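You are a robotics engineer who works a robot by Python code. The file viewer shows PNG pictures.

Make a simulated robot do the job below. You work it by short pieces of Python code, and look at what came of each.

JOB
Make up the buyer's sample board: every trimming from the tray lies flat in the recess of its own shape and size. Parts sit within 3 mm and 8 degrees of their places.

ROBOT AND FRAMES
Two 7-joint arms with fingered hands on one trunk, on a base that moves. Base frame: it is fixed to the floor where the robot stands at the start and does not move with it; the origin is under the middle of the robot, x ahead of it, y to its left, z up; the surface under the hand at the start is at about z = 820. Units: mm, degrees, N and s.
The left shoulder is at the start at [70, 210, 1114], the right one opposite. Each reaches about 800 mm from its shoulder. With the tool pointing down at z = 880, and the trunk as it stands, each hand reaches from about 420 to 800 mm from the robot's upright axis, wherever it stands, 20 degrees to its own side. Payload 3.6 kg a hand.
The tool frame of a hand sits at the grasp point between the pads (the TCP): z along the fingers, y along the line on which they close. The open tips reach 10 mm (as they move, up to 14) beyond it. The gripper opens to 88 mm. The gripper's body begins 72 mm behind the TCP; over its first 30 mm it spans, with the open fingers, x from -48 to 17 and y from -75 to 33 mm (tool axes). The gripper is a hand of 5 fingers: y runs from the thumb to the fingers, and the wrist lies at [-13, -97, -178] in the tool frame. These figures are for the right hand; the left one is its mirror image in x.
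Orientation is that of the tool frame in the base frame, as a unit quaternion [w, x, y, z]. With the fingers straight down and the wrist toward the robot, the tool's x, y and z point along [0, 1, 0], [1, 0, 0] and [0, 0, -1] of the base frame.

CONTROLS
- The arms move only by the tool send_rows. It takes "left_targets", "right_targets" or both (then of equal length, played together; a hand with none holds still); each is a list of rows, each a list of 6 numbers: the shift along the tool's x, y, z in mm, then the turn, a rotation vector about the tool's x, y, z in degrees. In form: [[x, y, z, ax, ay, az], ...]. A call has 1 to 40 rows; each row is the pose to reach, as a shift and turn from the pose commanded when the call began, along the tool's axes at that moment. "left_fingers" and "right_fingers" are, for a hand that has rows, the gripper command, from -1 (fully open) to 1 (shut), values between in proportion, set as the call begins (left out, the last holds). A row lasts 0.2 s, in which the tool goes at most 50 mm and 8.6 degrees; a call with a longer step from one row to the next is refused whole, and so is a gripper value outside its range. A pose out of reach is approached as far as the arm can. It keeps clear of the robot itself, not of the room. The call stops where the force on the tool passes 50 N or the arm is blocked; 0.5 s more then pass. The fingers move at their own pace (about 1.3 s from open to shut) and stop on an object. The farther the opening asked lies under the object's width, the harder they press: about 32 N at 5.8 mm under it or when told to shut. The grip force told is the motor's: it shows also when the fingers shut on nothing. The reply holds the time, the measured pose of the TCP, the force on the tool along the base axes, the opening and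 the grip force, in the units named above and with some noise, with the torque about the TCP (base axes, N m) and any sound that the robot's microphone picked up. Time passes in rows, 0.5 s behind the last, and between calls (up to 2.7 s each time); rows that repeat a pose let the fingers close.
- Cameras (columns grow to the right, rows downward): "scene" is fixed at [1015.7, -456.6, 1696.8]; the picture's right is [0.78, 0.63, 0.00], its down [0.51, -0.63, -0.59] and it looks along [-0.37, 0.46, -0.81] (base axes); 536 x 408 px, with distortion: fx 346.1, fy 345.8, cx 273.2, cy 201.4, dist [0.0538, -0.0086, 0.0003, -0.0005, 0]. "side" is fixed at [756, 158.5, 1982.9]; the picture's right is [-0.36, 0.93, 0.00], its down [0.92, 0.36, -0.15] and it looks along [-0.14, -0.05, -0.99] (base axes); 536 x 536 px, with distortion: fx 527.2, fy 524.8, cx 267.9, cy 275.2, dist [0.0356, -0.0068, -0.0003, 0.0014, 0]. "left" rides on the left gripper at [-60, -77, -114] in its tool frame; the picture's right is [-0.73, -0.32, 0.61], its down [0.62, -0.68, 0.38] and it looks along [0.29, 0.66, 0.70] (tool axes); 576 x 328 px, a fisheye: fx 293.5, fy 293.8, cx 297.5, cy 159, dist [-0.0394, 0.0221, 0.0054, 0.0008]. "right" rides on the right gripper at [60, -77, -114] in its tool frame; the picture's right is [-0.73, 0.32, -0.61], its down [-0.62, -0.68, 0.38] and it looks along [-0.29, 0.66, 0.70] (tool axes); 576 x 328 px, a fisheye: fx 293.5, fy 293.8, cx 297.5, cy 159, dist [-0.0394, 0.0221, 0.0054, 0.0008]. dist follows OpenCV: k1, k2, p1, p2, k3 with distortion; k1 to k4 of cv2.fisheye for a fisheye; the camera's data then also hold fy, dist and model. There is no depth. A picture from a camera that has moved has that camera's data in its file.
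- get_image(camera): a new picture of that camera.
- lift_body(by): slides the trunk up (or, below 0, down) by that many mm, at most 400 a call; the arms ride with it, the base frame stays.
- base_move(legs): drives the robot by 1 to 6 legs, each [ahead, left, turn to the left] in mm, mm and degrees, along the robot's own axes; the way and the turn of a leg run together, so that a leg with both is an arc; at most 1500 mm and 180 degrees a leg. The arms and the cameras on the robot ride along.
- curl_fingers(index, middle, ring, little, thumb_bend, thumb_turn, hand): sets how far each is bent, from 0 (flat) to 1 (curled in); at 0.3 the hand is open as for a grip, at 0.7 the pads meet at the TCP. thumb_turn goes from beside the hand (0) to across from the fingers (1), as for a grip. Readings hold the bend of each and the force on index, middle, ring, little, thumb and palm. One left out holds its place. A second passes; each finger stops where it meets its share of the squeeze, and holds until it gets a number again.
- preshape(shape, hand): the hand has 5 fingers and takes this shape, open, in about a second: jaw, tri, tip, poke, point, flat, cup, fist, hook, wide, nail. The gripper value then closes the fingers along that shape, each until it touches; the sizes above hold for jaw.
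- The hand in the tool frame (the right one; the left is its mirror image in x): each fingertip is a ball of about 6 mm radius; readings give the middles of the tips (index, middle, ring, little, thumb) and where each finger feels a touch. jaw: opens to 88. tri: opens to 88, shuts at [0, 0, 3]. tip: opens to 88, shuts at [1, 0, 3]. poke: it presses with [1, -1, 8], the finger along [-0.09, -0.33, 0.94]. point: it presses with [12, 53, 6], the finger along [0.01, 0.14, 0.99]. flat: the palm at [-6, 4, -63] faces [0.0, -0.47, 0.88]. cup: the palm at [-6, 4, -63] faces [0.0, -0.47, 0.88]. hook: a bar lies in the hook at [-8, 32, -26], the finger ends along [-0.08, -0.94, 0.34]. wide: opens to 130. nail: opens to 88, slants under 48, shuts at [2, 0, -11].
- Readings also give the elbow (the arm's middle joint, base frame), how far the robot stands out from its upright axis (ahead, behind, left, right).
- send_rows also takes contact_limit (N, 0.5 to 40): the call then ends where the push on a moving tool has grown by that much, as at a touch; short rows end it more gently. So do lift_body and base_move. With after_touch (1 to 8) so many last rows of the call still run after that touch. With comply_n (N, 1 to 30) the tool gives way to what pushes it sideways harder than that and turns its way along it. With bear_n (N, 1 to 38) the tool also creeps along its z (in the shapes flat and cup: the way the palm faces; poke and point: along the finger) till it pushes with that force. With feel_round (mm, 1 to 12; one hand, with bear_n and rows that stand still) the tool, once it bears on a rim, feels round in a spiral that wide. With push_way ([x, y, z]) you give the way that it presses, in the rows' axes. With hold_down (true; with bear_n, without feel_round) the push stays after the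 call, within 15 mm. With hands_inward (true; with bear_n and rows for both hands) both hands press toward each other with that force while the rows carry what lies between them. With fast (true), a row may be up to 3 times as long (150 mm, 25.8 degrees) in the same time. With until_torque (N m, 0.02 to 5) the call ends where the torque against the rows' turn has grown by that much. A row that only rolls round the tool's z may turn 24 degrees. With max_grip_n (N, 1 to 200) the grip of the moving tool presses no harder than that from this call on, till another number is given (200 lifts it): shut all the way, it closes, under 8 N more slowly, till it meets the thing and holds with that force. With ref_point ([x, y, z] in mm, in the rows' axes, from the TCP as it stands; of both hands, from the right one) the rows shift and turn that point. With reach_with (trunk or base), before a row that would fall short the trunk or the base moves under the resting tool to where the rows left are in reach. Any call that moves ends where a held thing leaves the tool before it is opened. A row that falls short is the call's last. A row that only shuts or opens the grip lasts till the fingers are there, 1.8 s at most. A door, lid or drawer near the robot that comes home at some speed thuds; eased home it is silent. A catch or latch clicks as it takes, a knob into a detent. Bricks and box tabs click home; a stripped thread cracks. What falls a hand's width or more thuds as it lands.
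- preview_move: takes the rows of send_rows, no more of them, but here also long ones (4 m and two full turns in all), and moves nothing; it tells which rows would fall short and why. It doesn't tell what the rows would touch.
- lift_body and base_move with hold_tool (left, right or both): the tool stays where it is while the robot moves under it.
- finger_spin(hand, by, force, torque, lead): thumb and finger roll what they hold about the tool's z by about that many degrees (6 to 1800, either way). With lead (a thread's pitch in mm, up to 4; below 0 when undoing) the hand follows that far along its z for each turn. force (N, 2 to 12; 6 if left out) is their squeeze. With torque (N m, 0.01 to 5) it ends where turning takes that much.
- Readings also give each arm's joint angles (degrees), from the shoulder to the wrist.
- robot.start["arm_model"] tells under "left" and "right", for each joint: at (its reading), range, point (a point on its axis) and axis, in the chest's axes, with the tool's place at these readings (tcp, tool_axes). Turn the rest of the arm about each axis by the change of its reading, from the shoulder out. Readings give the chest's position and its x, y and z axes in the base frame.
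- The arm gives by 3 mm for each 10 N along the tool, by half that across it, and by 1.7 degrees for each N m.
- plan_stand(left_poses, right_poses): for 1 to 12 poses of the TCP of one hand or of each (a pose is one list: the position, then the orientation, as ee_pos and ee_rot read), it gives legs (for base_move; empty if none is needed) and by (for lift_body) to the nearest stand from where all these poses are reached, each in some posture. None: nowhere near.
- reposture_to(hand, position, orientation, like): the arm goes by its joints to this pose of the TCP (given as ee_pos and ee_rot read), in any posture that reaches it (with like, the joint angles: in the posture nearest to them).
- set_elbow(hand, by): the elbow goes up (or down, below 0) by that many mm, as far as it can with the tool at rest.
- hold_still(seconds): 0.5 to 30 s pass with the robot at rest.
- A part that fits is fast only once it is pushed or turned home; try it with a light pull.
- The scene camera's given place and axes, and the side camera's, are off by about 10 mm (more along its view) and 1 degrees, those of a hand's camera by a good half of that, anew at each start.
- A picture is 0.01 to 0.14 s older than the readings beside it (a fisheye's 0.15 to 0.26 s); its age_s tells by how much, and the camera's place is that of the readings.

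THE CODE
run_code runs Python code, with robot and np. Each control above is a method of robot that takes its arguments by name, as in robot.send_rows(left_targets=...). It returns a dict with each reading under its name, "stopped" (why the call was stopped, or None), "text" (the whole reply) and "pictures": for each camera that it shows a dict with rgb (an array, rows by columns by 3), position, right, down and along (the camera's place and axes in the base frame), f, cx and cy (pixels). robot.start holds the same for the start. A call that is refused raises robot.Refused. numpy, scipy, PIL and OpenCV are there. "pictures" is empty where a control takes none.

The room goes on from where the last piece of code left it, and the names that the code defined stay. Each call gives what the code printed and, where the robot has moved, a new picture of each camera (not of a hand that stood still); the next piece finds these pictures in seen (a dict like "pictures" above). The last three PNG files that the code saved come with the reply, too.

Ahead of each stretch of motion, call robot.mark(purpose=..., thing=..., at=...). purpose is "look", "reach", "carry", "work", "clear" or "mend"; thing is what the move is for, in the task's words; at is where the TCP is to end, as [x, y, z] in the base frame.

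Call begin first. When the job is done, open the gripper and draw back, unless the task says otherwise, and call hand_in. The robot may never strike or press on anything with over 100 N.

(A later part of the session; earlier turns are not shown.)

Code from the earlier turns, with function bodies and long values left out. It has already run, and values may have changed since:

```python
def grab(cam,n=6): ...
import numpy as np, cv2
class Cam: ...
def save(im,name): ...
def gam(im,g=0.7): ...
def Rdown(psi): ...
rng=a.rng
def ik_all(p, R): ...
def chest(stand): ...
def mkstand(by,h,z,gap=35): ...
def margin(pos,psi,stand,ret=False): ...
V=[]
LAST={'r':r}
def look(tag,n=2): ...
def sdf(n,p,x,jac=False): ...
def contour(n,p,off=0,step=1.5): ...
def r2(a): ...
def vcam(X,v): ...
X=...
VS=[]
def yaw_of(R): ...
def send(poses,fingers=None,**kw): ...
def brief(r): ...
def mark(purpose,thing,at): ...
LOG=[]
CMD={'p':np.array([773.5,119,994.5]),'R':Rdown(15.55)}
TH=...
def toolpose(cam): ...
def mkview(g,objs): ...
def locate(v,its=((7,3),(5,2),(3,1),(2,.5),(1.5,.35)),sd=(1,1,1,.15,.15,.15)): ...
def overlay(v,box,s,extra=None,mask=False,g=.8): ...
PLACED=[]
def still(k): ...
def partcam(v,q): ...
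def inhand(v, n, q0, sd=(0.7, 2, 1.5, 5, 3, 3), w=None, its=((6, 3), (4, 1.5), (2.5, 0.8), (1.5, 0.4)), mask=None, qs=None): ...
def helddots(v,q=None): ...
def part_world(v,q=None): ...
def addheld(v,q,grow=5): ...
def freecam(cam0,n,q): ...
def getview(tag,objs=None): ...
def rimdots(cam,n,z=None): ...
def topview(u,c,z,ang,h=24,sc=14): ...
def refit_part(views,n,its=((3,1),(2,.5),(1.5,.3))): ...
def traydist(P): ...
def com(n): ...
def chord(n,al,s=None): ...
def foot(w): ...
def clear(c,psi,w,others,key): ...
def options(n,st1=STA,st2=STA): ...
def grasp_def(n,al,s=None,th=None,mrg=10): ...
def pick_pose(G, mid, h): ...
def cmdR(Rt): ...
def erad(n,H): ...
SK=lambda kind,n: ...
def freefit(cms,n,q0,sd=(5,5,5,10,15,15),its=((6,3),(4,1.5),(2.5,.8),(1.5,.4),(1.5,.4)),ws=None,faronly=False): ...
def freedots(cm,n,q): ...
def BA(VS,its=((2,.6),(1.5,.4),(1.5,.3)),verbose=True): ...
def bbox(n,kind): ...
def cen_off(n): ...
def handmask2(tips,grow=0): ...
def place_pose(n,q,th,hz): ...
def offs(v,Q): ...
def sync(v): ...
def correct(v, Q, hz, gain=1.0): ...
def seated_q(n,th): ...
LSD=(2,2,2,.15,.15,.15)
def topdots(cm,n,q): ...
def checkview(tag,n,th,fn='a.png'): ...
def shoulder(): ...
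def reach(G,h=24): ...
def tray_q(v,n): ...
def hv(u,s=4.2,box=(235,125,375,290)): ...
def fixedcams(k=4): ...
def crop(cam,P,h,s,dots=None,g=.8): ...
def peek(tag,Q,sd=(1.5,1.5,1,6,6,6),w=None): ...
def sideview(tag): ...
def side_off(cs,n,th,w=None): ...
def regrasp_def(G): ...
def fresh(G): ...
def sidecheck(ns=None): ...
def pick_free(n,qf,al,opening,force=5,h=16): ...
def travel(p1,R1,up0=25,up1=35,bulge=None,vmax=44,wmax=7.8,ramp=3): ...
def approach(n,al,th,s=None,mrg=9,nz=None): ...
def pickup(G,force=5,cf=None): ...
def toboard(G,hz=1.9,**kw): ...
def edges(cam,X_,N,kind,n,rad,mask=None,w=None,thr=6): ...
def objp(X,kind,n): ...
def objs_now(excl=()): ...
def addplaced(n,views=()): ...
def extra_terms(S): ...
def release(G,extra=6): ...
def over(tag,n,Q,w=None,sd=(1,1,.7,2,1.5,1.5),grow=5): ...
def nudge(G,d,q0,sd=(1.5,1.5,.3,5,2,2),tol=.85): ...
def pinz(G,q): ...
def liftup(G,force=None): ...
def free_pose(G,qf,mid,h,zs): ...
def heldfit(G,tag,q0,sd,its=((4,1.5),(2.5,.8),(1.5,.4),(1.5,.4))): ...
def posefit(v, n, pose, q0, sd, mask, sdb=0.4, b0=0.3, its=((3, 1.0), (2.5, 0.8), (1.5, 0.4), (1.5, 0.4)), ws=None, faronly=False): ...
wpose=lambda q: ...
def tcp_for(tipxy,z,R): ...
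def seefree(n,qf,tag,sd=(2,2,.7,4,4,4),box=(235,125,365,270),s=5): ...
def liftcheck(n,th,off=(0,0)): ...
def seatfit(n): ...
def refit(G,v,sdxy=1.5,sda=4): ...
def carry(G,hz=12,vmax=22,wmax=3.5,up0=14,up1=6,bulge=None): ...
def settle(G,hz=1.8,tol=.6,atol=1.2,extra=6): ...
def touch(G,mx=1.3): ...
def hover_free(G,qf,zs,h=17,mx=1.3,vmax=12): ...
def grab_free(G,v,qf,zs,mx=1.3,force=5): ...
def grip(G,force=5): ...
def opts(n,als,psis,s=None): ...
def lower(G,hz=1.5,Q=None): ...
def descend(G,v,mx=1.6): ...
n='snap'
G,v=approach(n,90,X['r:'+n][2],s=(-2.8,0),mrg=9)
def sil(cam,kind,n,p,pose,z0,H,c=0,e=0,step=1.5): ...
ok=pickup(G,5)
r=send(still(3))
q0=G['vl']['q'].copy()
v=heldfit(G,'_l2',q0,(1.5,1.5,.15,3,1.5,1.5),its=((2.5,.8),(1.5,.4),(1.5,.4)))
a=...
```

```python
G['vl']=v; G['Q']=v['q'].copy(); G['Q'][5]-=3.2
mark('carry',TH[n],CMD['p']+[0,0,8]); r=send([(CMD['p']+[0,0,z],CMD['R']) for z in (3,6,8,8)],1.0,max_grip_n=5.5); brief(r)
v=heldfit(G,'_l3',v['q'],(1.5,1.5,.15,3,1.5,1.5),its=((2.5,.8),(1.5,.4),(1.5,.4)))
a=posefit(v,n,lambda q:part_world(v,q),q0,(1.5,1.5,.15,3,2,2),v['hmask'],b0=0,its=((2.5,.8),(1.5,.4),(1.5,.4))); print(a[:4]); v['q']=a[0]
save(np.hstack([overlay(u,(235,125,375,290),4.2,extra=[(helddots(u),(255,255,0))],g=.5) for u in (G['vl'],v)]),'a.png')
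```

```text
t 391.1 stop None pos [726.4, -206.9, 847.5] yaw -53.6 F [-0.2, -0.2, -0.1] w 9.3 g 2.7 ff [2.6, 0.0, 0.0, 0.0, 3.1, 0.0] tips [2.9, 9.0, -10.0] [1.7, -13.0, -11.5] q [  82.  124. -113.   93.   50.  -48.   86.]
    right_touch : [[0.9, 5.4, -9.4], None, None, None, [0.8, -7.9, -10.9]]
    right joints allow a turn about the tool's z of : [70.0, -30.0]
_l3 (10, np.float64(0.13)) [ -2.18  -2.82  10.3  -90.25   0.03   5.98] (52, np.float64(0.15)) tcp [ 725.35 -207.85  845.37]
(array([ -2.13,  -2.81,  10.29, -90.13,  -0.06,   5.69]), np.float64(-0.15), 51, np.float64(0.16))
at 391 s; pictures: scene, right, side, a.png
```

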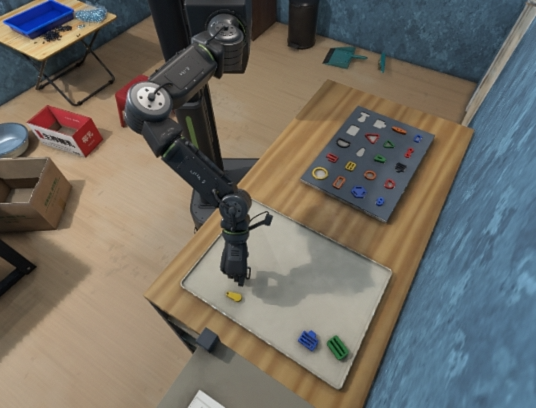

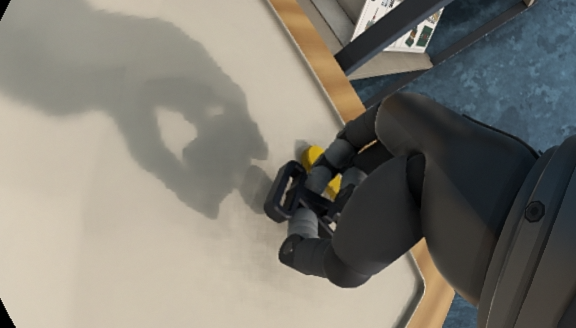

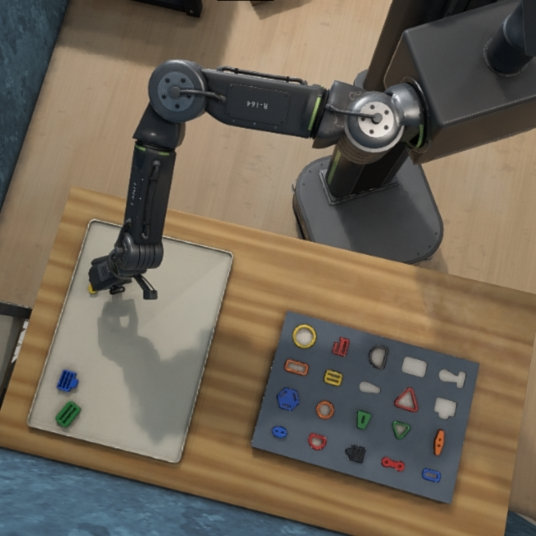

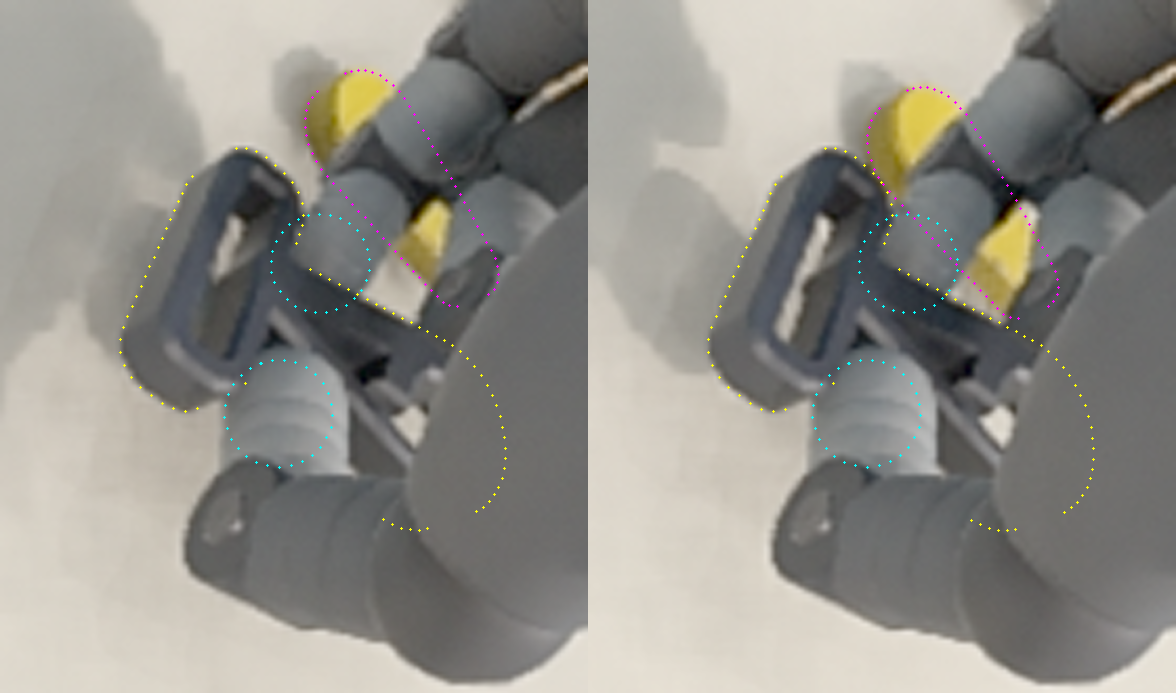

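```python
G['vl']=v; G['Q']=v['q'].copy()
v=carry(G,vmax=23,up0=7,up1=9,bulge=85)
if v is not None: save(np.hstack([overlay(u,(225,125,375,290),4.2,extra=[(helddots(u),(255,255,0))],g=.5) for u in (G['vl'],v)]),'a.png')
```

```text
t 400.1 stop None pos [653.1, 532.3, 843.0] yaw 5.5 F [-0.6, -0.4, 0.5] w 9.2 g 3.3 ff [2.3, 0.1, 0.1, 0.0, 2.6, 0.1] tips [2.9, 9.0, -10.0] [1.7, -13.0, -11.5] q [  99.   23. -126.  104.   56.  -75.  126.]
    right_touch : [[0.7, 4.8, -10.8], None, None, None, [0.4, -8.1, -11.3]]
    right joints allow a turn about the tool's z of : [70.0, -70.0]
rows 40 took 8.5
loc (237, np.float64(0.24)) inhand [ -2.03  -2.83  10.3  -89.5    0.18   5.7 ] (42, np.float64(0.11)) offset (x,y,height,turn) [-0.55 -0.53 12.54  0.49]
  refit (array([ -1.92,  -2.79,  10.27, -89.2 ,   0.03,   4.9 ]), np.float64(-0.25), 42, np.float64(0.15)) offset [-0.38 -0.51 12.43  0.77]
at 400 s; pictures: scene, right, side, a.png
```

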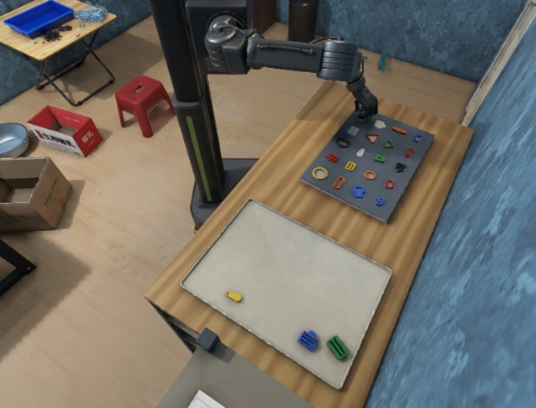

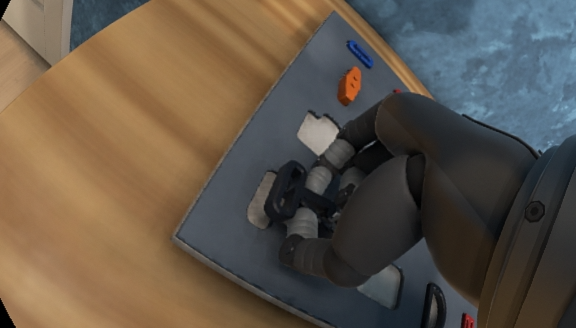

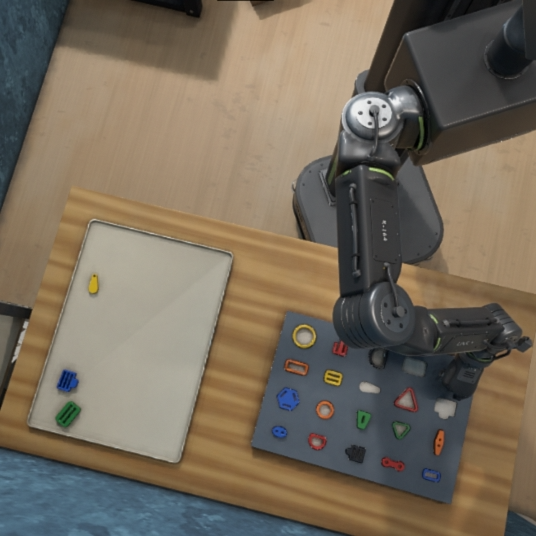

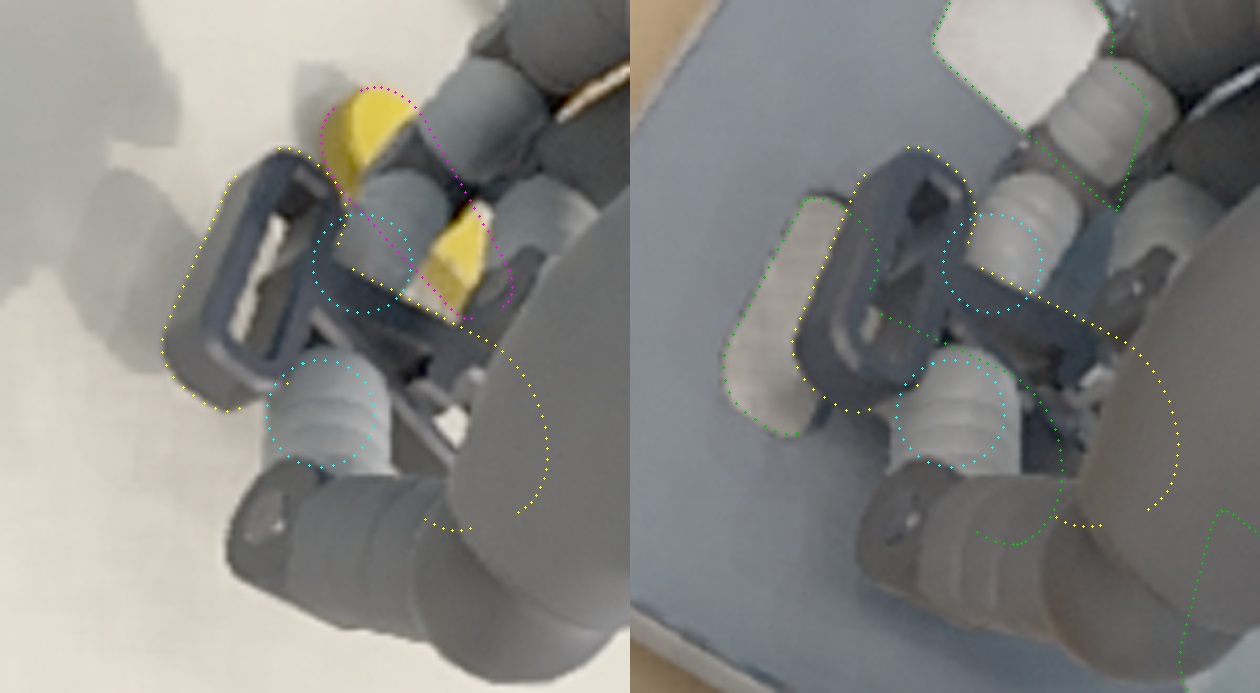

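```python
for nm,u,t0 in (('grip',G['vc'],0),('lift',G['vl'],2.6),('over',G['vp'],2.6)):
    for sdt in (.01,3):
        q0=np.array([-2.1,-2.6,10.3,-89.5,0,t0]); a=posefit(u,n,lambda q:part_world(u,q),q0,(1.5,1.5,.15,3,sdt,sdt),u['hmask'],b0=0,its=((2.5,.8),(1.5,.4),(1.5,.4))); print(nm,sdt,a[:4],offs(u,a[0]) if nm=='over' else '')
print(cen_off('snap'))
```

```text
grip 0.01 (array([ -1.49,  -2.2 ,  10.27, -87.71,   0.  ,   0.  ]), np.float64(-0.66), 52, np.float64(0.24)) 
grip 3 (array([ -2.01,  -2.29,  10.29, -88.82,   1.19,   2.96]), np.float64(-0.14), 53, np.float64(0.13)) 
lift 0.01 (array([ -1.85,  -2.51,  10.25, -88.87,  -0.  ,   2.6 ]), np.float64(-0.83), 52, np.float64(0.34)) 
lift 3 (array([ -2.19,  -2.82,  10.3 , -90.27,   0.04,   5.96]), np.float64(-0.08), 52, np.float64(0.16)) 
over 0.01 (array([ -1.68,  -2.55,  10.26, -88.25,  -0.  ,   2.6 ]), np.float64(-0.79), 44, np.float64(0.28)) [-0.16 -0.24 12.41  1.72]
over 3 (array([ -2.05,  -2.81,  10.3 , -89.44,   0.28,   5.56]), np.float64(-0.12), 42, np.float64(0.13)) [-0.5  -0.54 12.45  0.51]
[-0.06  0.  ]
at 400 s; pictures: none, as the robot has not moved
```

```python
G['Q'][5]=8; v=G['vp']; v['q']=a[0]-[.3,0,0,0,0,0]
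v=lower(G,2.5); o=offs(v,v['q']); save(overlay(v,(225,125,375,290),4.2,extra=[(helddots(v),(255,255,0))],g=.5),'a.png')
```

```text
t 401.1 stop None pos [653.3, 532.0, 834.9] yaw 5.5 F [0.9, -1.1, -0.2] w 9.2 g 2.7 ff [2.4, 0.1, 0.0, 0.1, 2.6, 0.0] tips [2.9, 9.0, -10.0] [1.7, -13.0, -11.5] q [  98.   23. -126.  103.   54.  -74.  126.]
    left_mean force : [-0.24, 0.21, 0.01]
    right_mean force : [0.06, -0.02, 0.06]
    right_touch : [[2.2, 4.2, -11.0], None, None, None, [1.6, -8.2, -10.8]]
    right joints allow a turn about the tool's z of : [70.0, -70.0]
loc (233, np.float64(0.25)) inhand [ -2.12  -2.82  10.31 -89.53   0.35   5.5 ] (49, np.float64(0.15)) offset (x,y,height,turn) [ 0.98 -1.46  3.2   0.33]
  refit (array([ -2.02,  -2.9 ,  10.3 , -89.58,  -0.04,   5.6 ]), np.float64(-0.04), 49, np.float64(0.14)) offset [ 1.08 -1.53  3.19  0.29]
at 401 s; pictures: scene, right, side, a.png
```

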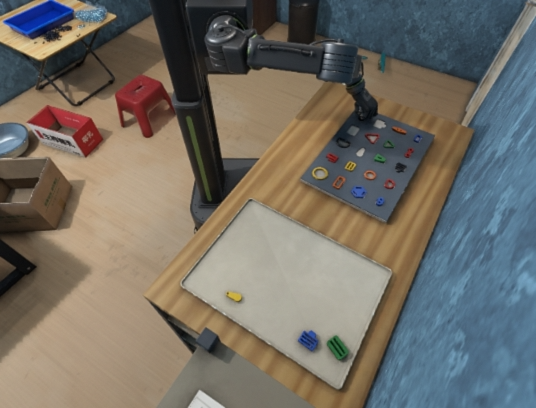

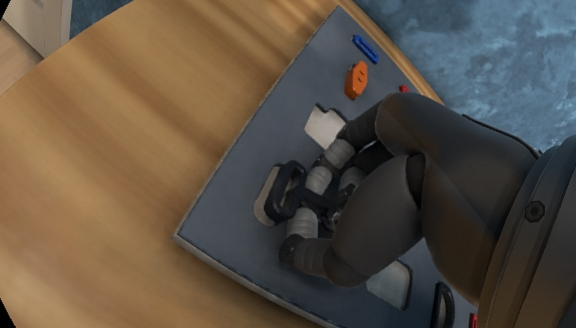

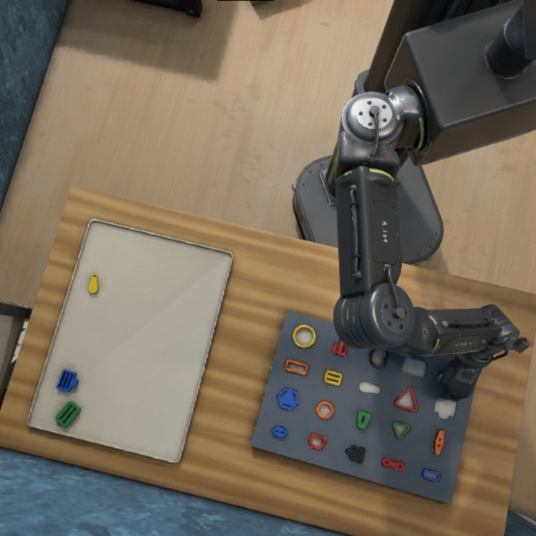

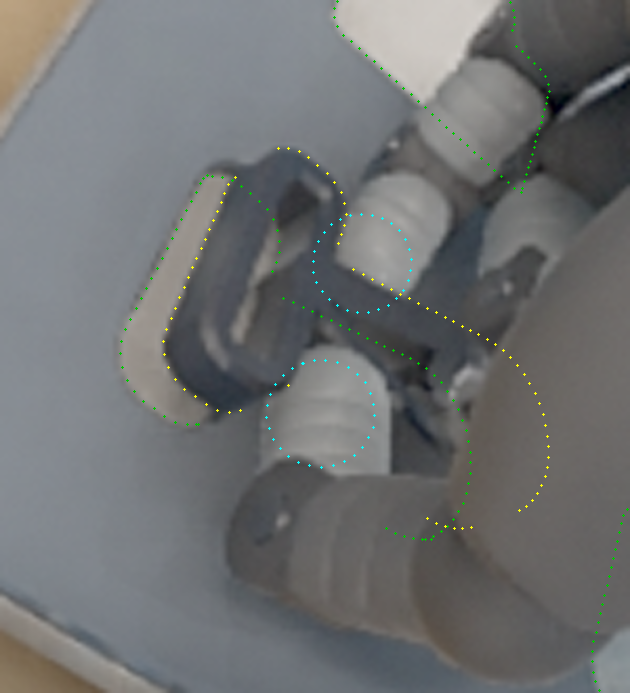

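```python
v=settle(G,hz=2.1,tol=.55,extra=7)
```

```text
t 401.8 stop None pos [654.5, 533.7, 834.1] yaw 4.9 F [0.7, -0.1, 0.6] w 9.2 g 3.3 ff [2.7, 0.0, 0.0, 0.0, 2.6, 0.1] tips [2.9, 9.0, -10.0] [1.7, -13.0, -11.5] q [  98.   22. -126.  102.   55.  -75.  126.]
    left_mean force : [-0.04, 0.31, -0.14]
    right_mean force : [0.09, -0.24, 0.59]
    right_touch : [[1.9, 4.3, -10.1], None, None, None, [1.4, -8.6, -10.8]]
    right joints allow a turn about the tool's z of : [70.0, -70.0]
loc (196, np.float64(0.22)) inhand [ -2.03  -2.86  10.3  -89.52   0.04   5.52] (47, np.float64(0.13)) offset (x,y,height,turn) [-0.55  0.24  2.07 -0.06]
  refit (array([ -2.05,  -2.93,  10.29, -89.61,   0.04,   5.78]), np.float64(0.02), 47, np.float64(0.12)) offset [-0.56  0.16  2.07 -0.15]
t 404.2 stop None pos [654.3, 534.5, 856.9] yaw 4.9 F [0.9, 0.5, -0.6] w 21.3 g 0.1 ff [0.1, 0.0, 0.1, 0.0, 0.1, 0.0] tips [2.4, 15.9, -10.7] [2.0, -16.9, -11.6] q [ 101.   22. -126.  104.   58.  -75.  126.]
    right joints allow a turn about the tool's z of : [70.0, -70.0]
if seated: offset [-0.64  0.56] turn 0.6 (46, np.float64(0.2)) loc (258, np.float64(0.28)) (on the rim it would seem shifted by [ 1.61 -1.16] )
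6-dof off [-0.45  0.37 -0.06 -0.34 -0.36  3.49] (np.float64(0.1), 84, np.float64(0.23)) | top edges only [-1.11  0.87  0.26  1.58  1.28 -0.5 ] (np.float64(0.34), 46, np.float64(0.2))
at 404 s; pictures: scene, right, side, a.png
```

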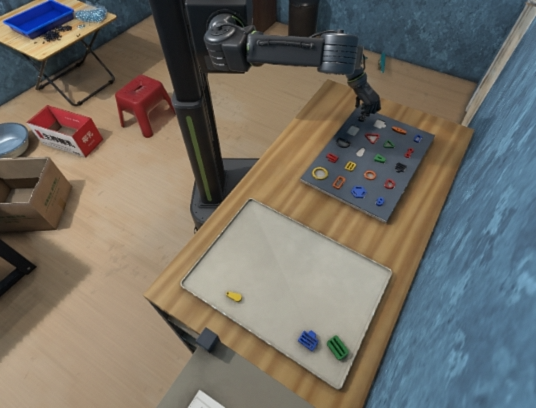

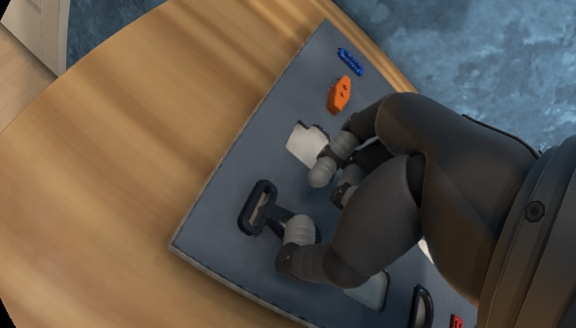

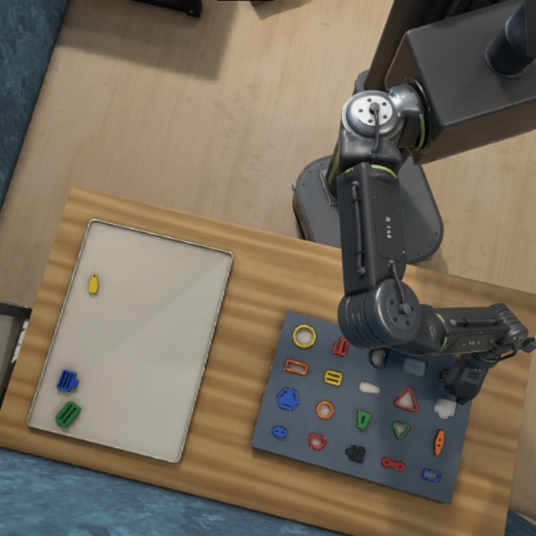

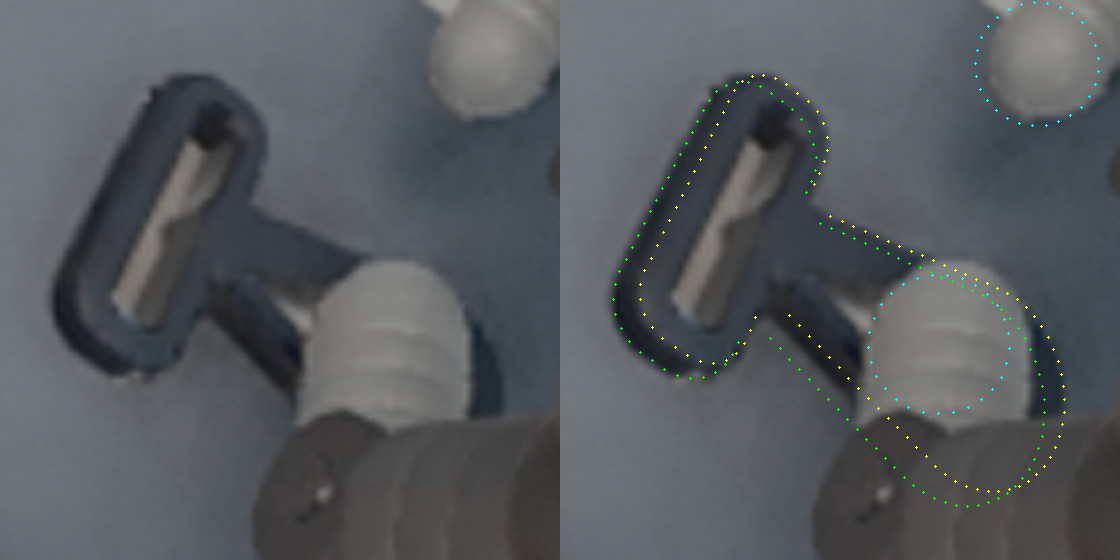

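```python
import time
T={'pull_p':([742,-258,822],107.7),'pull_r':([736,372,836],5.5),'sl0_p':([1011.6,-196,822],-16.9),'sl0_r':([660,447.5,836],95.5),'sl0_r2':([660,447.5,836],-84.5),
   'sl9_p':([1011.6,-196,822],73.1),'sl9_r':([660,447.5,836],5.5),'lb_p':([945,-224,822],2.8),'lb_r':([716,533,836],-84.4),'pull0_p':([742,-258,822],17.7),'pull0_r':([736,372,836],-84.5)}
t0=time.time(); RES={}
for by in range(-300,751,50):
    for h in range(-10,121,10):
        for z in (1090,1150,1210,1270,1330,1400):
            st=mkstand(by,h,z); RES[st]={k:margin(p,ps,st) for k,(p,ps) in T.items()}
    if time.time()-t0>100: print('cut at',by); break
print(time.time()-t0)
def top(keys,k=5):
    o=sorted(((min(r[x] for x in keys),st) for st,r in RES.items()),reverse=True)[:k]; print(keys,[(round(float(m)),st) for m,st in o])
top(['pull_p','pull_r']); top(['sl9_p','sl9_r']); top(['sl0_p','sl0_r']); top(['lb_p']); top(['lb_r']); top(['lb_r','pull0_r','sl0_r2'])
top(['pull_p','pull_r','sl9_p','sl9_r']); top(['pull_p','pull_r','sl0_p','sl0_r']); top(['pull_p','pull_r','lb_p']); top(['sl9_p','sl9_r','lb_p']); top(['sl0_p','sl0_r','lb_p']);top(['pull_p','pull_r','sl9_p','sl9_r','lb_p']); top(['pull_p','pull_r','sl0_p','sl0_r','lb_p'])
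```

```text
16.710983276367188
['pull_p', 'pull_r'] [(17, (205, -50, 50, 1210)), (16, (202, 0, 40, 1150)), (16, (213, -100, 60, 1210)), (16, (206, -50, 60, 1210)), (16, (205, -50, 50, 1150))]
['sl9_p', 'sl9_r'] [(12, (237, -150, 80, 1150)), (11, (260, -200, 90, 1150)), (10, (278, -250, 100, 1150)), (10, (219, -100, 70, 1090)), (9, (260, -200, 90, 1210))]
['sl0_p', 'sl0_r'] [(45, (199, 0, 60, 1150)), (43, (206, -50, 60, 1150)), (41, (192, 50, 60, 1090)), (40, (199, 0, 60, 1090)), (39, (206, -50, 60, 1090))]
['lb_p'] [(53, (209, -50, 40, 1210)), (52, (209, -50, 40, 1270)), (52, (216, -100, 40, 1270)), (51, (226, -200, 50, 1330)), (50, (211, 0, 30, 1210))]
['lb_r'] [(23, (97, 750, 40, 1400)), (22, (106, 750, 30, 1400)), (21, (100, 750, 70, 1210)), (20, (93, 750, 50, 1400)), (20, (104, 700, 40, 1400))]
['lb_r', 'pull0_r', 'sl0_r2'] [(17, (97, 750, 40, 1330)), (15, (107, 700, 70, 1210)), (15, (113, 700, 30, 1400)), (15, (106, 750, 30, 1330)), (15, (100, 750, 70, 1210))]
['pull_p', 'pull_r', 'sl9_p', 'sl9_r'] [(6, (213, -100, 60, 1090)), (5, (226, -150, 70, 1090)), (3, (219, -100, 70, 1090)), (2, (237, -150, 80, 1150)), (-4, (260, -200, 90, 1210))]
['pull_p', 'pull_r', 'sl0_p', 'sl0_r'] [(17, (205, -50, 50, 1210)), (16, (202, 0, 40, 1150)), (16, (213, -100, 60, 1210)), (16, (205, -50, 50, 1150)), (16, (204, 50, 30, 1210))]
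['pull_p', 'pull_r', 'lb_p'] [(17, (205, -50, 50, 1210)), (16, (213, -100, 60, 1210)), (16, (206, -50, 60, 1210)), (16, (205, -50, 50, 1150)), (16, (204, 50, 30, 1210))]
['sl9_p', 'sl9_r', 'lb_p'] [(12, (237, -150, 80, 1150)), (11, (260, -200, 90, 1150)), (10, (278, -250, 100, 1150)), (10, (219, -100, 70, 1090)), (9, (260, -200, 90, 1210))]
['sl0_p', 'sl0_r', 'lb_p'] [(39, (191, 50, 50, 1150)), (38, (191, 50, 50, 1090)), (36, (206, -50, 60, 1150)), (36, (195, 50, 40, 1090)), (35, (199, 0, 60, 1150))]
['pull_p', 'pull_r', 'sl9_p', 'sl9_r', 'lb_p'] [(6, (213, -100, 60, 1090)), (5, (226, -150, 70, 1090)), (3, (219, -100, 70, 1090)), (2, (237, -150, 80, 1150)), (-4, (260, -200, 90, 1210))]
['pull_p', 'pull_r', 'sl0_p', 'sl0_r', 'lb_p'] [(17, (205, -50, 50, 1210)), (16, (213, -100, 60, 1210)), (16, (205, -50, 50, 1150)), (16, (204, 50, 30, 1210)), (16, (213, -100, 60, 1150))]
at 404 s; pictures: none, as the robot has not moved
```

```python
print(rng.T)
def allsol(pos,psi,stand):
    c,Rc=chest(stand); r=ik_all(Rc.T@(np.array(pos)-c),Rc.T@Rdown(psi))
    if r is None: return []
    Q,E,W=r; m=np.minimum(Q-rng[:,0],rng[:,1]-Q).min(1); o=[]
    for sgn in (Q[:,5]<0,Q[:,5]>=0):
        mm=np.where(sgn&(E[:,2]+c[2]>950),m,-99); i=mm.argmax(); o.append((round(mm[i]),Q[i].round(),(Rc@E[i]+c).round()))
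    return o
for st in [(205,-50,50,1210),mkstand(100,50,1210),mkstand(291,40,1150),mkstand(291,40,1300),mkstand(450,40,1300),mkstand(450,70,1210),mkstand(600,70,1210),mkstand(700,70,1210),mkstand(700,40,1400)]:
    print(st,allsol([716,533,836],-84.4,st))
def quat(R):
    from scipy.spatial.transform import Rotation as Rot
    x,y,z,w=Rot.from_matrix(R).as_quat(); return [w,x,y,z]
r=robot.plan_stand(right_poses=[[716,533,836]+quat(Rdown(-84.4)),[716,533,860]+quat(Rdown(-84.4))]); print(r['text'])
print({k:v for k,v in LAST['r'].items() if 'chest' in k or 'base' in k or 'stand' in k or k.startswith('left')})
```

```text
[[ -66.  -23. -147.    2. -164.  -81. -172.]
 [ 170.  147.  147.  144.  164.   81.  172.]]
(205, -50, 50, 1210) []
(184, 100, 50, 1210) []
(161, 291, 40, 1150) [(-4, array([  91.,  -24.,  144.,   37., -167.,  -85.,  133.]), array([ 501.,  443., 1132.])), (-4, array([ 92., -22., 150.,  37.,   7.,  85., -45.]), array([ 506.,  440., 1136.]))]
(161, 291, 40, 1300) []
(139, 450, 40, 1300) [(5, array([  81.,   20., -142.,   59.,  102.,  -74.,  163.]), array([ 603.,  453., 1230.])), (5, array([ 80., -18., 141.,  59.,  16.,  53., -54.]), array([ 501.,  578., 1228.]))]
(142, 450, 70, 1210) [(20, array([  88.,   -3.,  126.,  101., -127.,  -41.,   85.]), array([ 478.,  729., 1184.])), (20, array([ 88.,  -3., 126., 101.,  53.,  41., -95.]), array([ 478.,  729., 1184.]))]
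(121, 600, 70, 1210) [(31, array([ 70.,   8., 115., 107., -91., -47.,  46.]), array([ 502.,  832., 1097.])), (31, array([-30., 114., -44., 107., -92.,  50.,  -9.]), array([ 638.,  564., 1294.]))]
(107, 700, 70, 1210) [(30, array([ 60.,  20., 115., 102., -77., -51.,  31.]), array([ 532.,  868., 1058.])), (36, array([ -6., 111., -75., 102., -98.,  43., -17.]), array([ 612.,  608., 1294.]))]
(104, 700, 40, 1400) [(24, array([  55.,    1.,  120.,   54., -125.,  -37.,   93.]), array([ 498.,  717., 1213.])), (24, array([ 55.,   1., 120.,  54.,  55.,  37., -87.]), array([ 498.,  717., 1213.]))]
legs: [[0.0, 0.0, 30.0]]
by: 0.0
{'left_ee_pos': [411.7, 797.3, 1109.7], 'left_ee_rot': [0.0, 0.435, 0.9, -0.001], 'left_contact_force': [-0.9, 0.3, 0.0], 'left_moment': [0.01, 0.01, 0.02], 'left_grip_width': 87.8, 'left_grip_force': 0.0, 'left_shape': 'jaw', 'left_bend': [0.3, 0.3, 0.3, 0.3, 0.3, 0.97], 'left_finger forces': [0.1, 0.0, 0.0, 0.1, 0.0, 0.0], 'left_fingertips': [[-5.6, 49.0, 1.7], [8.7, 50.6, 2.1], [23.4, 50.2, 0.1], [36.2, 48.5, -15.9], [0.1, -49.4, 0.7]], 'left_joint angles': [-22.8, 133.2, 31.1, 116.6, 94.5, -49.7, 57.4], 'left_elbow': [39.6, 734.3, 1351.2], 'stands out': [582.0, 267.0, 503.0, 375.0], 'chest position': [165.9, 295.9, 1157.5], 'chest axes': [[0.782, 0.6233, -0.0027], [-0.6233, 0.782, -0.0007], [0.0017, 0.0023, 1.0]]}
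at 404 s; pictures: scene, side
```

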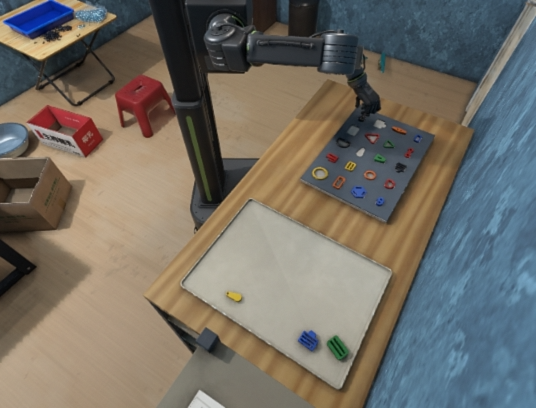

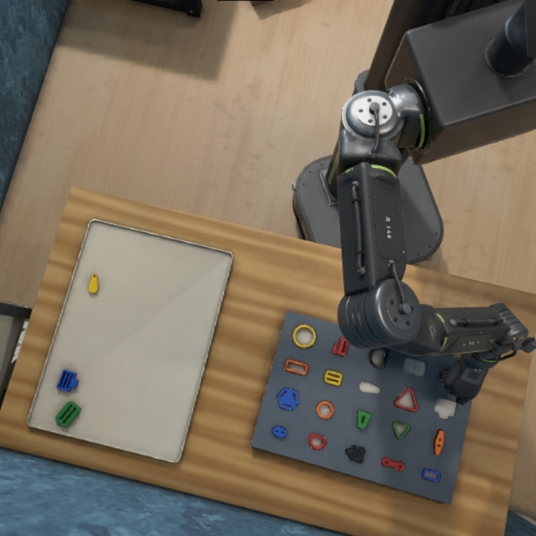

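```python
for by in (60,30,0,-30,-60):
    for h in (38.6,50):
        st=mkstand(by,h,1155); print(st,{k:round(float(margin(*T[k],st))) for k in ('pull_p','pull_r','sl0_p','sl0_r','lb_p')})
st=mkstand(0,38.6,1155)
for k in ('pull_p','pull_r','sl0_p','sl0_r','lb_p'): print(k,margin(*T[k],st,True))
for by in (600,650,700,750):
    for h in (38.6,55,70):
        print(mkstand(by,h,0)[:3],[round(float(margin(*T['lb_r'],mkstand(by,h,z)))) for z in (1100,1155,1210,1270,1330,1400)])
cs=Cam(grab('scene',2),X['v:scene0'])
for nm,uv in (('stool',(147,136)),('stool2',(172,118)),('stool3',(122,120)),('bin',(302,48)),('cabinet',(255,42)),('cab2',(276,30)),('dustpan',(340,66)),('redbox',(90,152)),('carton',(60,225)),('tableleg',(100,100))): print(nm,cs.hit(np.array([uv],float),0)[0].round())
print('table corners',cs.hit(np.array([(329,80),(474,130),(145,297)],float),820).round())
```

```text
(194, 60, 38.6, 1155) {'pull_p': 10, 'pull_r': 17, 'sl0_p': 33, 'sl0_r': 41, 'lb_p': 15}
(189, 60, 50, 1155) {'pull_p': 8, 'pull_r': 14, 'sl0_p': 36, 'sl0_r': 43, 'lb_p': 46}
(198, 30, 38.6, 1155) {'pull_p': 14, 'pull_r': 17, 'sl0_p': 38, 'sl0_r': 34, 'lb_p': 53}
(193, 30, 50, 1155) {'pull_p': 12, 'pull_r': 14, 'sl0_p': 15, 'sl0_r': 45, 'lb_p': 45}
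(203, 0, 38.6, 1155) {'pull_p': 17, 'pull_r': 17, 'sl0_p': 39, 'sl0_r': 26, 'lb_p': 0}
(198, 0, 50, 1155) {'pull_p': 16, 'pull_r': 16, 'sl0_p': 24, 'sl0_r': 44, 'lb_p': 45}
(207, -30, 38.6, 1155) {'pull_p': 21, 'pull_r': 16, 'sl0_p': 38, 'sl0_r': 9, 'lb_p': 21}
(202, -30, 50, 1155) {'pull_p': 19, 'pull_r': 15, 'sl0_p': 36, 'sl0_r': 40, 'lb_p': 46}
(211, -60, 38.6, 1155) {'pull_p': 25, 'pull_r': -99, 'sl0_p': 34, 'sl0_r': -99, 'lb_p': 36}
(206, -60, 50, 1155) {'pull_p': 22, 'pull_r': 17, 'sl0_p': 37, 'sl0_r': 26, 'lb_p': 47}
pull_p (np.float64(17.218373270096606), array([  71.44,  103.87, -107.22,   85.01,  140.74,  -63.78, -113.39]), array([ 542.98, -387.6 , 1161.52]))
pull_r (np.float64(16.686219728836022), array([  93.18,   -1.48, -130.31,   57.48,   74.89,  -61.7 ,  104.96]), array([ 609.52,   94.61, 1152.99]))
sl0_p (np.float64(38.511298321319146), array([ 73.04,  70.84, -98.69,  57.71,  63.34, -42.49,  62.57]), array([ 658.87, -263.59, 1113.49]))
sl0_r (np.float64(26.288110511151274), array([ 75.86,   3.29, -92.4 ,  45.53,  93.98, -42.43, -19.77]), array([ 614.54,   74.97, 1078.89]))
lb_p (np.float64(-0.09364127772778374), array([ 114.71,   86.31, -147.09,   78.44,   67.03,  -28.16,   48.97]), array([ 613.1 , -332.14, 1147.55]))
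(119, 600, 38.6) [-7, -2, 2, 6, 9, 16]
(113, 600, 55) [-26, -90, -5, 5, 7, 10]
(121, 600, 70) [-6, -4, 2, 4, 0, 2]
(112, 650, 38.6) [-10, -4, 2, 6, 11, 17]
(106, 650, 55) [-21, -15, -19, 6, 10, 12]
(114, 650, 70) [0, 2, 9, 8, 3, 4]
(105, 700, 38.6) [-12, -7, 2, 7, 13, 19]
(99, 700, 55) [-11, -5, 1, 0, 13, 14]
(107, 700, 70) [7, 9, 15, 12, -5, -3]
(98, 750, 38.6) [-21, -6, 2, 8, 17, 24]
(92, 750, 55) [-4, 2, 8, -1, 16, 15]
(100, 750, 70) [10, 17, 21, 15, 0, -26]
stool [-756.  378.    0.]
stool2 [-763.  609.    0.]
stool3 [-1017.   371.     0.]
bin [-564. 1913.    0.]
cabinet [-940. 1728.    0.]
cab2 [-918. 1996.    0.]
dustpan [-167. 1897.    0.]
redbox [-922.   48.    0.]
carton [-566. -385.    0.]
tableleg [-1316.   405.     0.]
table corners [[ 424.  655.  820.]
 [ 987.  729.  820.]
 [ 562. -399.  820.]]
at 404 s; pictures: none, as the robot has not moved
```

```python
def basepose():
    r=LAST['r']; c=np.array(r['chest position']); ax=np.array(r['chest axes']); h=np.degrees(np.arctan2(ax[0,1],ax[0,0])); return c[:2]-3*ax[0,:2],h,c[2]
b,h,z=basepose(); tgt=np.array(mkstand(20,38.6,0)[:2],float); d=r2(h).T@(tgt-b); print(b,h,z,tgt,d,LSD)
mark('reach',TH['pull'],CMD['p']+[*(tgt-b),0])
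r=robot.base_move(legs=[[float(d[0]),float(d[1]),0.]]); LAST['r']=r; LOG.append(r) if isinstance(LOG,list) else None; brief(r); print(basepose())
g=look('B%d'%len(V),2); v=mkview(g,objs_now()); print(locate(v,sd=LSD),X['v:'+v['id']]-X['he'])
pe,Re=toolpose(vcam(X,v)); print(pe,yaw_of(Re))
save(overlay(v,(0,0,576,328),2.2),'a.png')
```

```text
[163.55 294.03] 38.55690646186658 1157.5 [200.  20.] [-142.3  -237.01] (2, 2, 2, 0.15, 0.15, 0.15)
t 406.8 stop None pos [693.6, 257.1, 857.0] yaw 4.9 F [0.1, 0.9, -0.1] w 21.3 g 0.1 ff [0.1, 0.0, 0.1, 0.0, 0.1, 0.0] tips [2.4, 15.9, -10.7] [2.0, -16.9, -11.6] q [ 101.   22. -126.  104.   57.  -75.  126.]
(array([201.45,  17.44]), np.float64(38.39762164771592), np.float64(1156.7))
(387, np.float64(0.31)) [ 1.5   0.13 -0.15  0.03  0.01 -0.06]
[691.85 254.85 857.63] 4.945785956916569
at 407 s; pictures: scene, right, left, side, a.png
```

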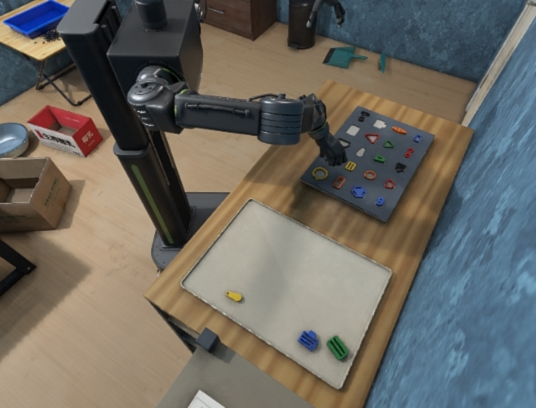

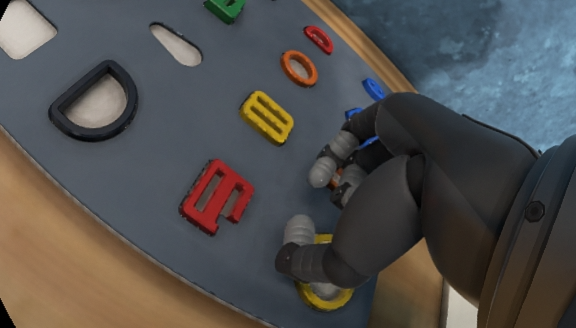

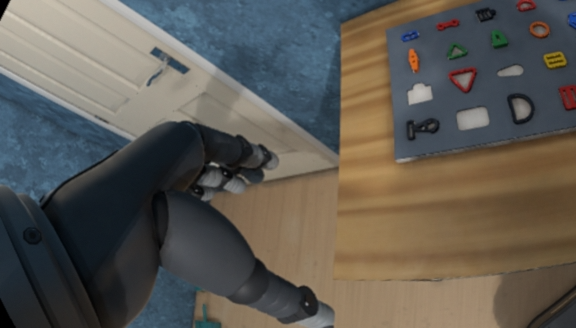

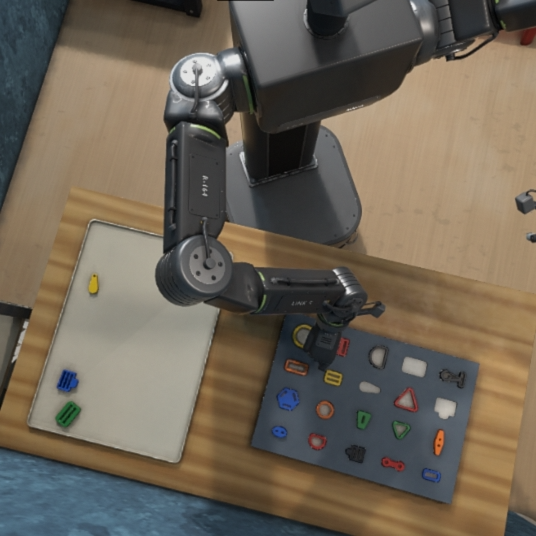

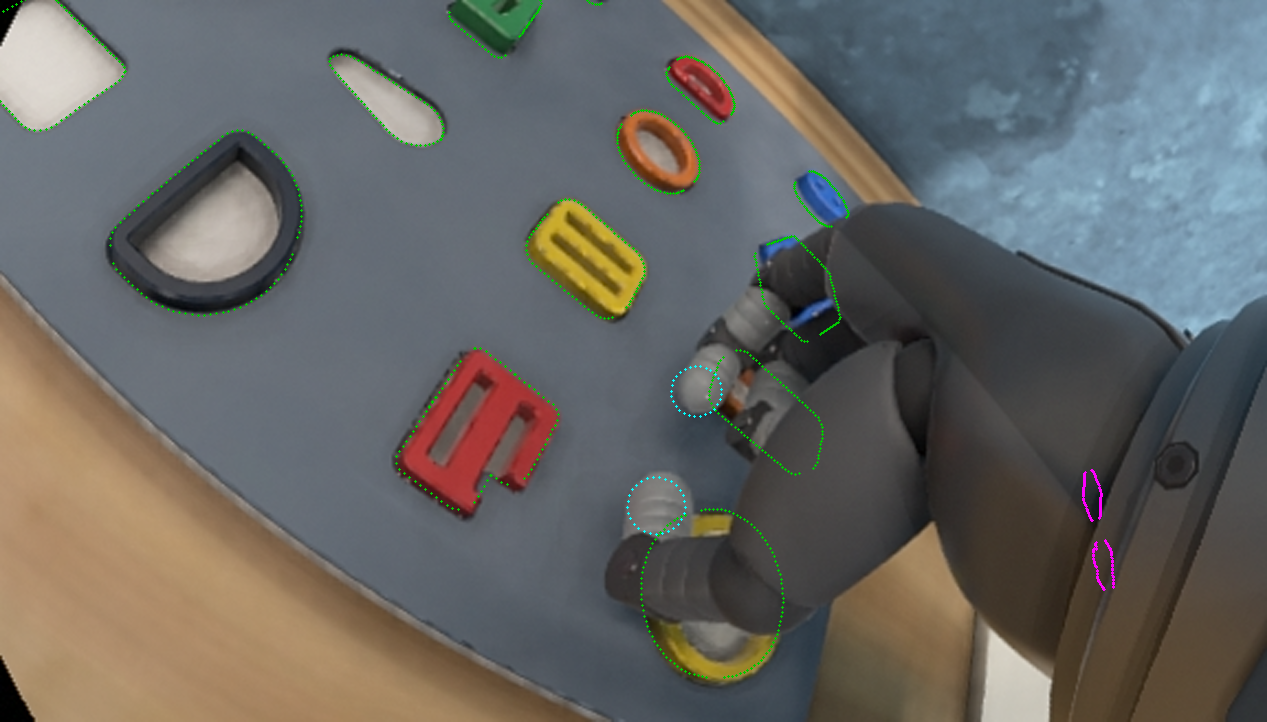

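```python
CMD['p']=pe.copy(); CMD['R']=Re.copy(); b,h,z=basepose(); STA=(round(b[0]),round(b[1]),round(h,1),round(z)); VS.append(v); print(STA,shoulder())
cd,cs=fixedcams(2)
Rt=Rdown(107.7); tcp=np.array([745,-257,820.]); wr=tcp+Rt@[-13,-97,-178]; print('wrist',wr, margin(tcp,107.7,STA,True))
ims=[]
for cm,box in ((cd,(0,200,200,420)),(cs,(130,220,330,408))):
    im=cv2.resize(gam(cm.im,.7)[box[1]:box[3],box[0]:box[2]].astype(np.uint8),None,fx=3.2,fy=3.2,interpolation=cv2.INTER_CUBIC)
    def dot(P,col):
        u=cm.proj(np.array(P,float)); cv2.circle(im,(int((u[0]-box[0]+.5)*3.2),int((u[1]-box[1]+.5)*3.2)),2,col,-1)
    for zz in range(820,1141,40): dot([863,-398,zz],(255,0,0))
    for a in range(0,360,15): dot(wr+45*np.array([np.cos(np.radians(a)),np.sin(np.radians(a)),0]),(0,255,255))
    ims.append(np.pad(im,((0,704-im.shape[0]),(0,0),(0,0))))
save(np.hstack(ims),'a.png')
```

```text
(201, 17, np.float64(38.4), 1157) [ 387.07 -103.91 1156.96]
wrist [ 786.88 -345.46  998.  ] (np.float64(15.5955427349123), array([  70.05,  102.58, -107.49,   80.75,  143.05,  -65.4 , -116.98]), array([ 545.35, -368.45, 1162.17]))
at 407 s; pictures: a.png
```

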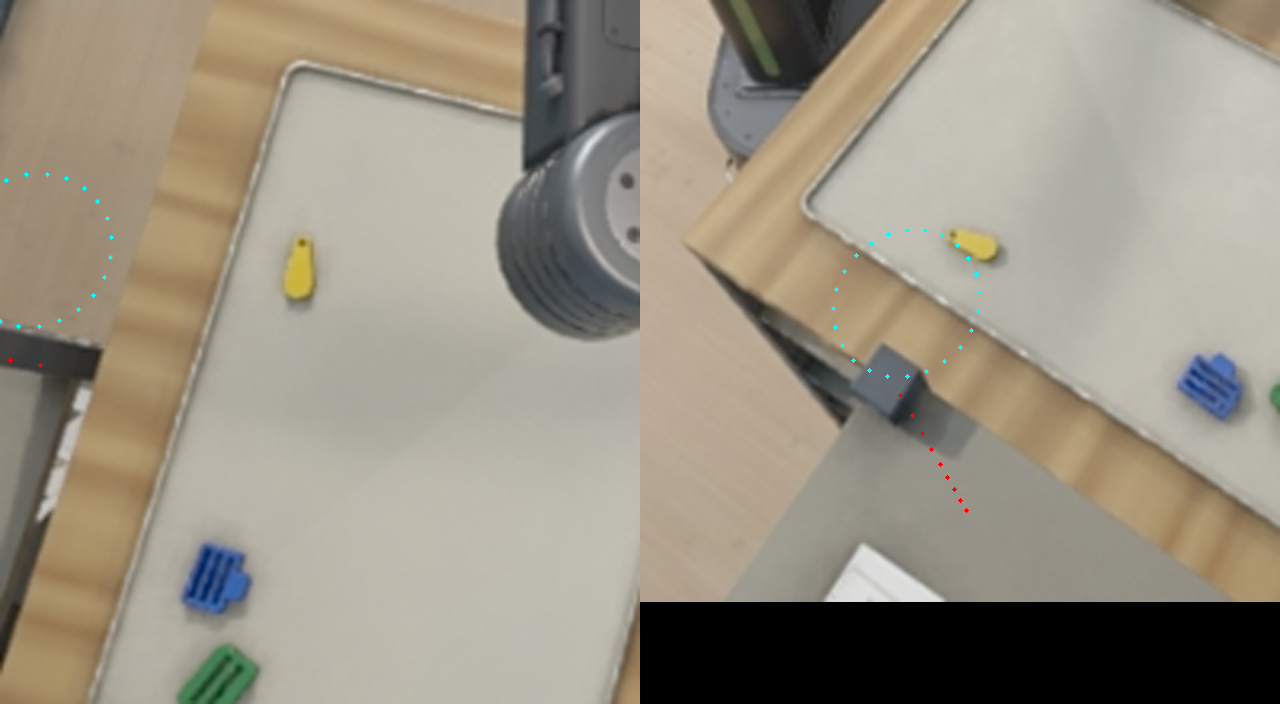

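```python
w0=np.array([875,310.5,834.])+Rdown(96)@[-13,-97,-178]; print(w0,cd.proj(w0))
for uv in [(247,452),(250,462),(262,469),(285,472),(298,468)]: print(uv,(cd.hit(np.array([uv],float),w0[2])[0]-w0)[:2].round())
print(X['s:pull'],X['t:pull'],X['p:pull'],X['h:pull'])
P,N=contour('pull',X['t:pull'],-X['h:pull'][1]); xs=np.arange(-20,20,.25); ys=np.arange(-12,12,.25); GX,GY=np.meshgrid(xs,ys); ins=sdf('pull',X['t:pull'],np.c_[GX.ravel(),GY.ravel()])[0]+X['h:pull'][1]<0; print('centroid',GX.ravel()[ins].mean())
for al in (90,85,80,75):
    psi=X['p:pull'][2]+al; c=X['p:pull'][:2]+r2(X['p:pull'][2])@[8,0]; wr=np.r_[c,820]+Rdown(psi)@[-13,-97,-178]
    print(al,wr.round(),'to corner',(np.array([846,-385])-wr[:2]).round(),round(margin([*c,822],psi,STA)),round(margin([736,364,836],-84.5+al,STA)),clear(c,psi,19.6,[],'p:')[:1],clear(np.array([736.6,364]),-84.5+al,15.6,PLACED,'r:')[:2])
```

```text
[ 898.07  215.39 1012.  ] [271.6  448.71]
(247, 452) [ 20. -38.]
(250, 462) [ 34. -27.]
(262, 469) [37. -4.]
(285, 472) [28. 35.]
(298, 468) [14. 54.]
[19.77  5.83 10.82  5.94 10.78] [19.46  5.94 10.57  6.01 10.44] [ 742.07 -257.67   17.87] [7.56 0.97]
centroid 0.24583333333333332
90 [ 792. -344.  998.] to corner [ 54. -41.] 15 17 [(np.float64(1.9300231701931727), 'rim')] [(np.float64(-0.6471797881581516), 'dL'), (np.float64(19.196195880653132), 'trap')]
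85 [ 784. -347.  998.] to corner [ 62. -38.] 18 16 [(np.float64(2.23244153369719), 'rim')] [(np.float64(-0.2696003543869523), 'dL'), (np.float64(18.707729597813728), 'trap')]
80 [ 776. -350.  998.] to corner [ 70. -35.] 19 14 [(np.float64(2.8966230676393048), 'rim')] [(np.float64(0.6450345231886523), 'dL'), (np.float64(18.457473980535237), 'trap')]
75 [ 768. -351.  998.] to corner [ 78. -34.] 22 12 [(np.float64(2.3160951384278956), 'rim')] [(np.float64(0.5069069294051509), 'dL'), (np.float64(18.55345017362225), 'trap')]
at 407 s; pictures: none, as the robot has not moved
```

```python
n='pull'
G,v=approach(n,88,X['r:'+n][2],s=(1.5,0),mrg=8)
if v is not None: save(G['im'],'a.png')
```

```text
w 17.3 psi 106 -> 3 tray [('rim', 2)] board [('dL', 0)]
t 411.4 stop None pos [744.1, -257.7, 844.6] yaw 105.6 F [-0.1, -0.7, -0.5] w 26.3 g 0.0 ff [0.1, 0.0, 0.0, 0.1, 0.0, 0.0] tips [2.3, 17.5, -10.7] [3.1, -19.9, -11.4] q [  95.  109. -118.   85.  130.  -73. -106.]
    right joints allow a turn about the tool's z of : [70.0, -20.0]
loc (525, np.float64(0.27)) [ 0.18  0.22 -0.73  0.22  0.03  0.09] hand off by [ 0.11 -0.7  -1.89]
H [7.54 0.95] w 17.3
at 411 s; pictures: scene, right, side, a.png
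```

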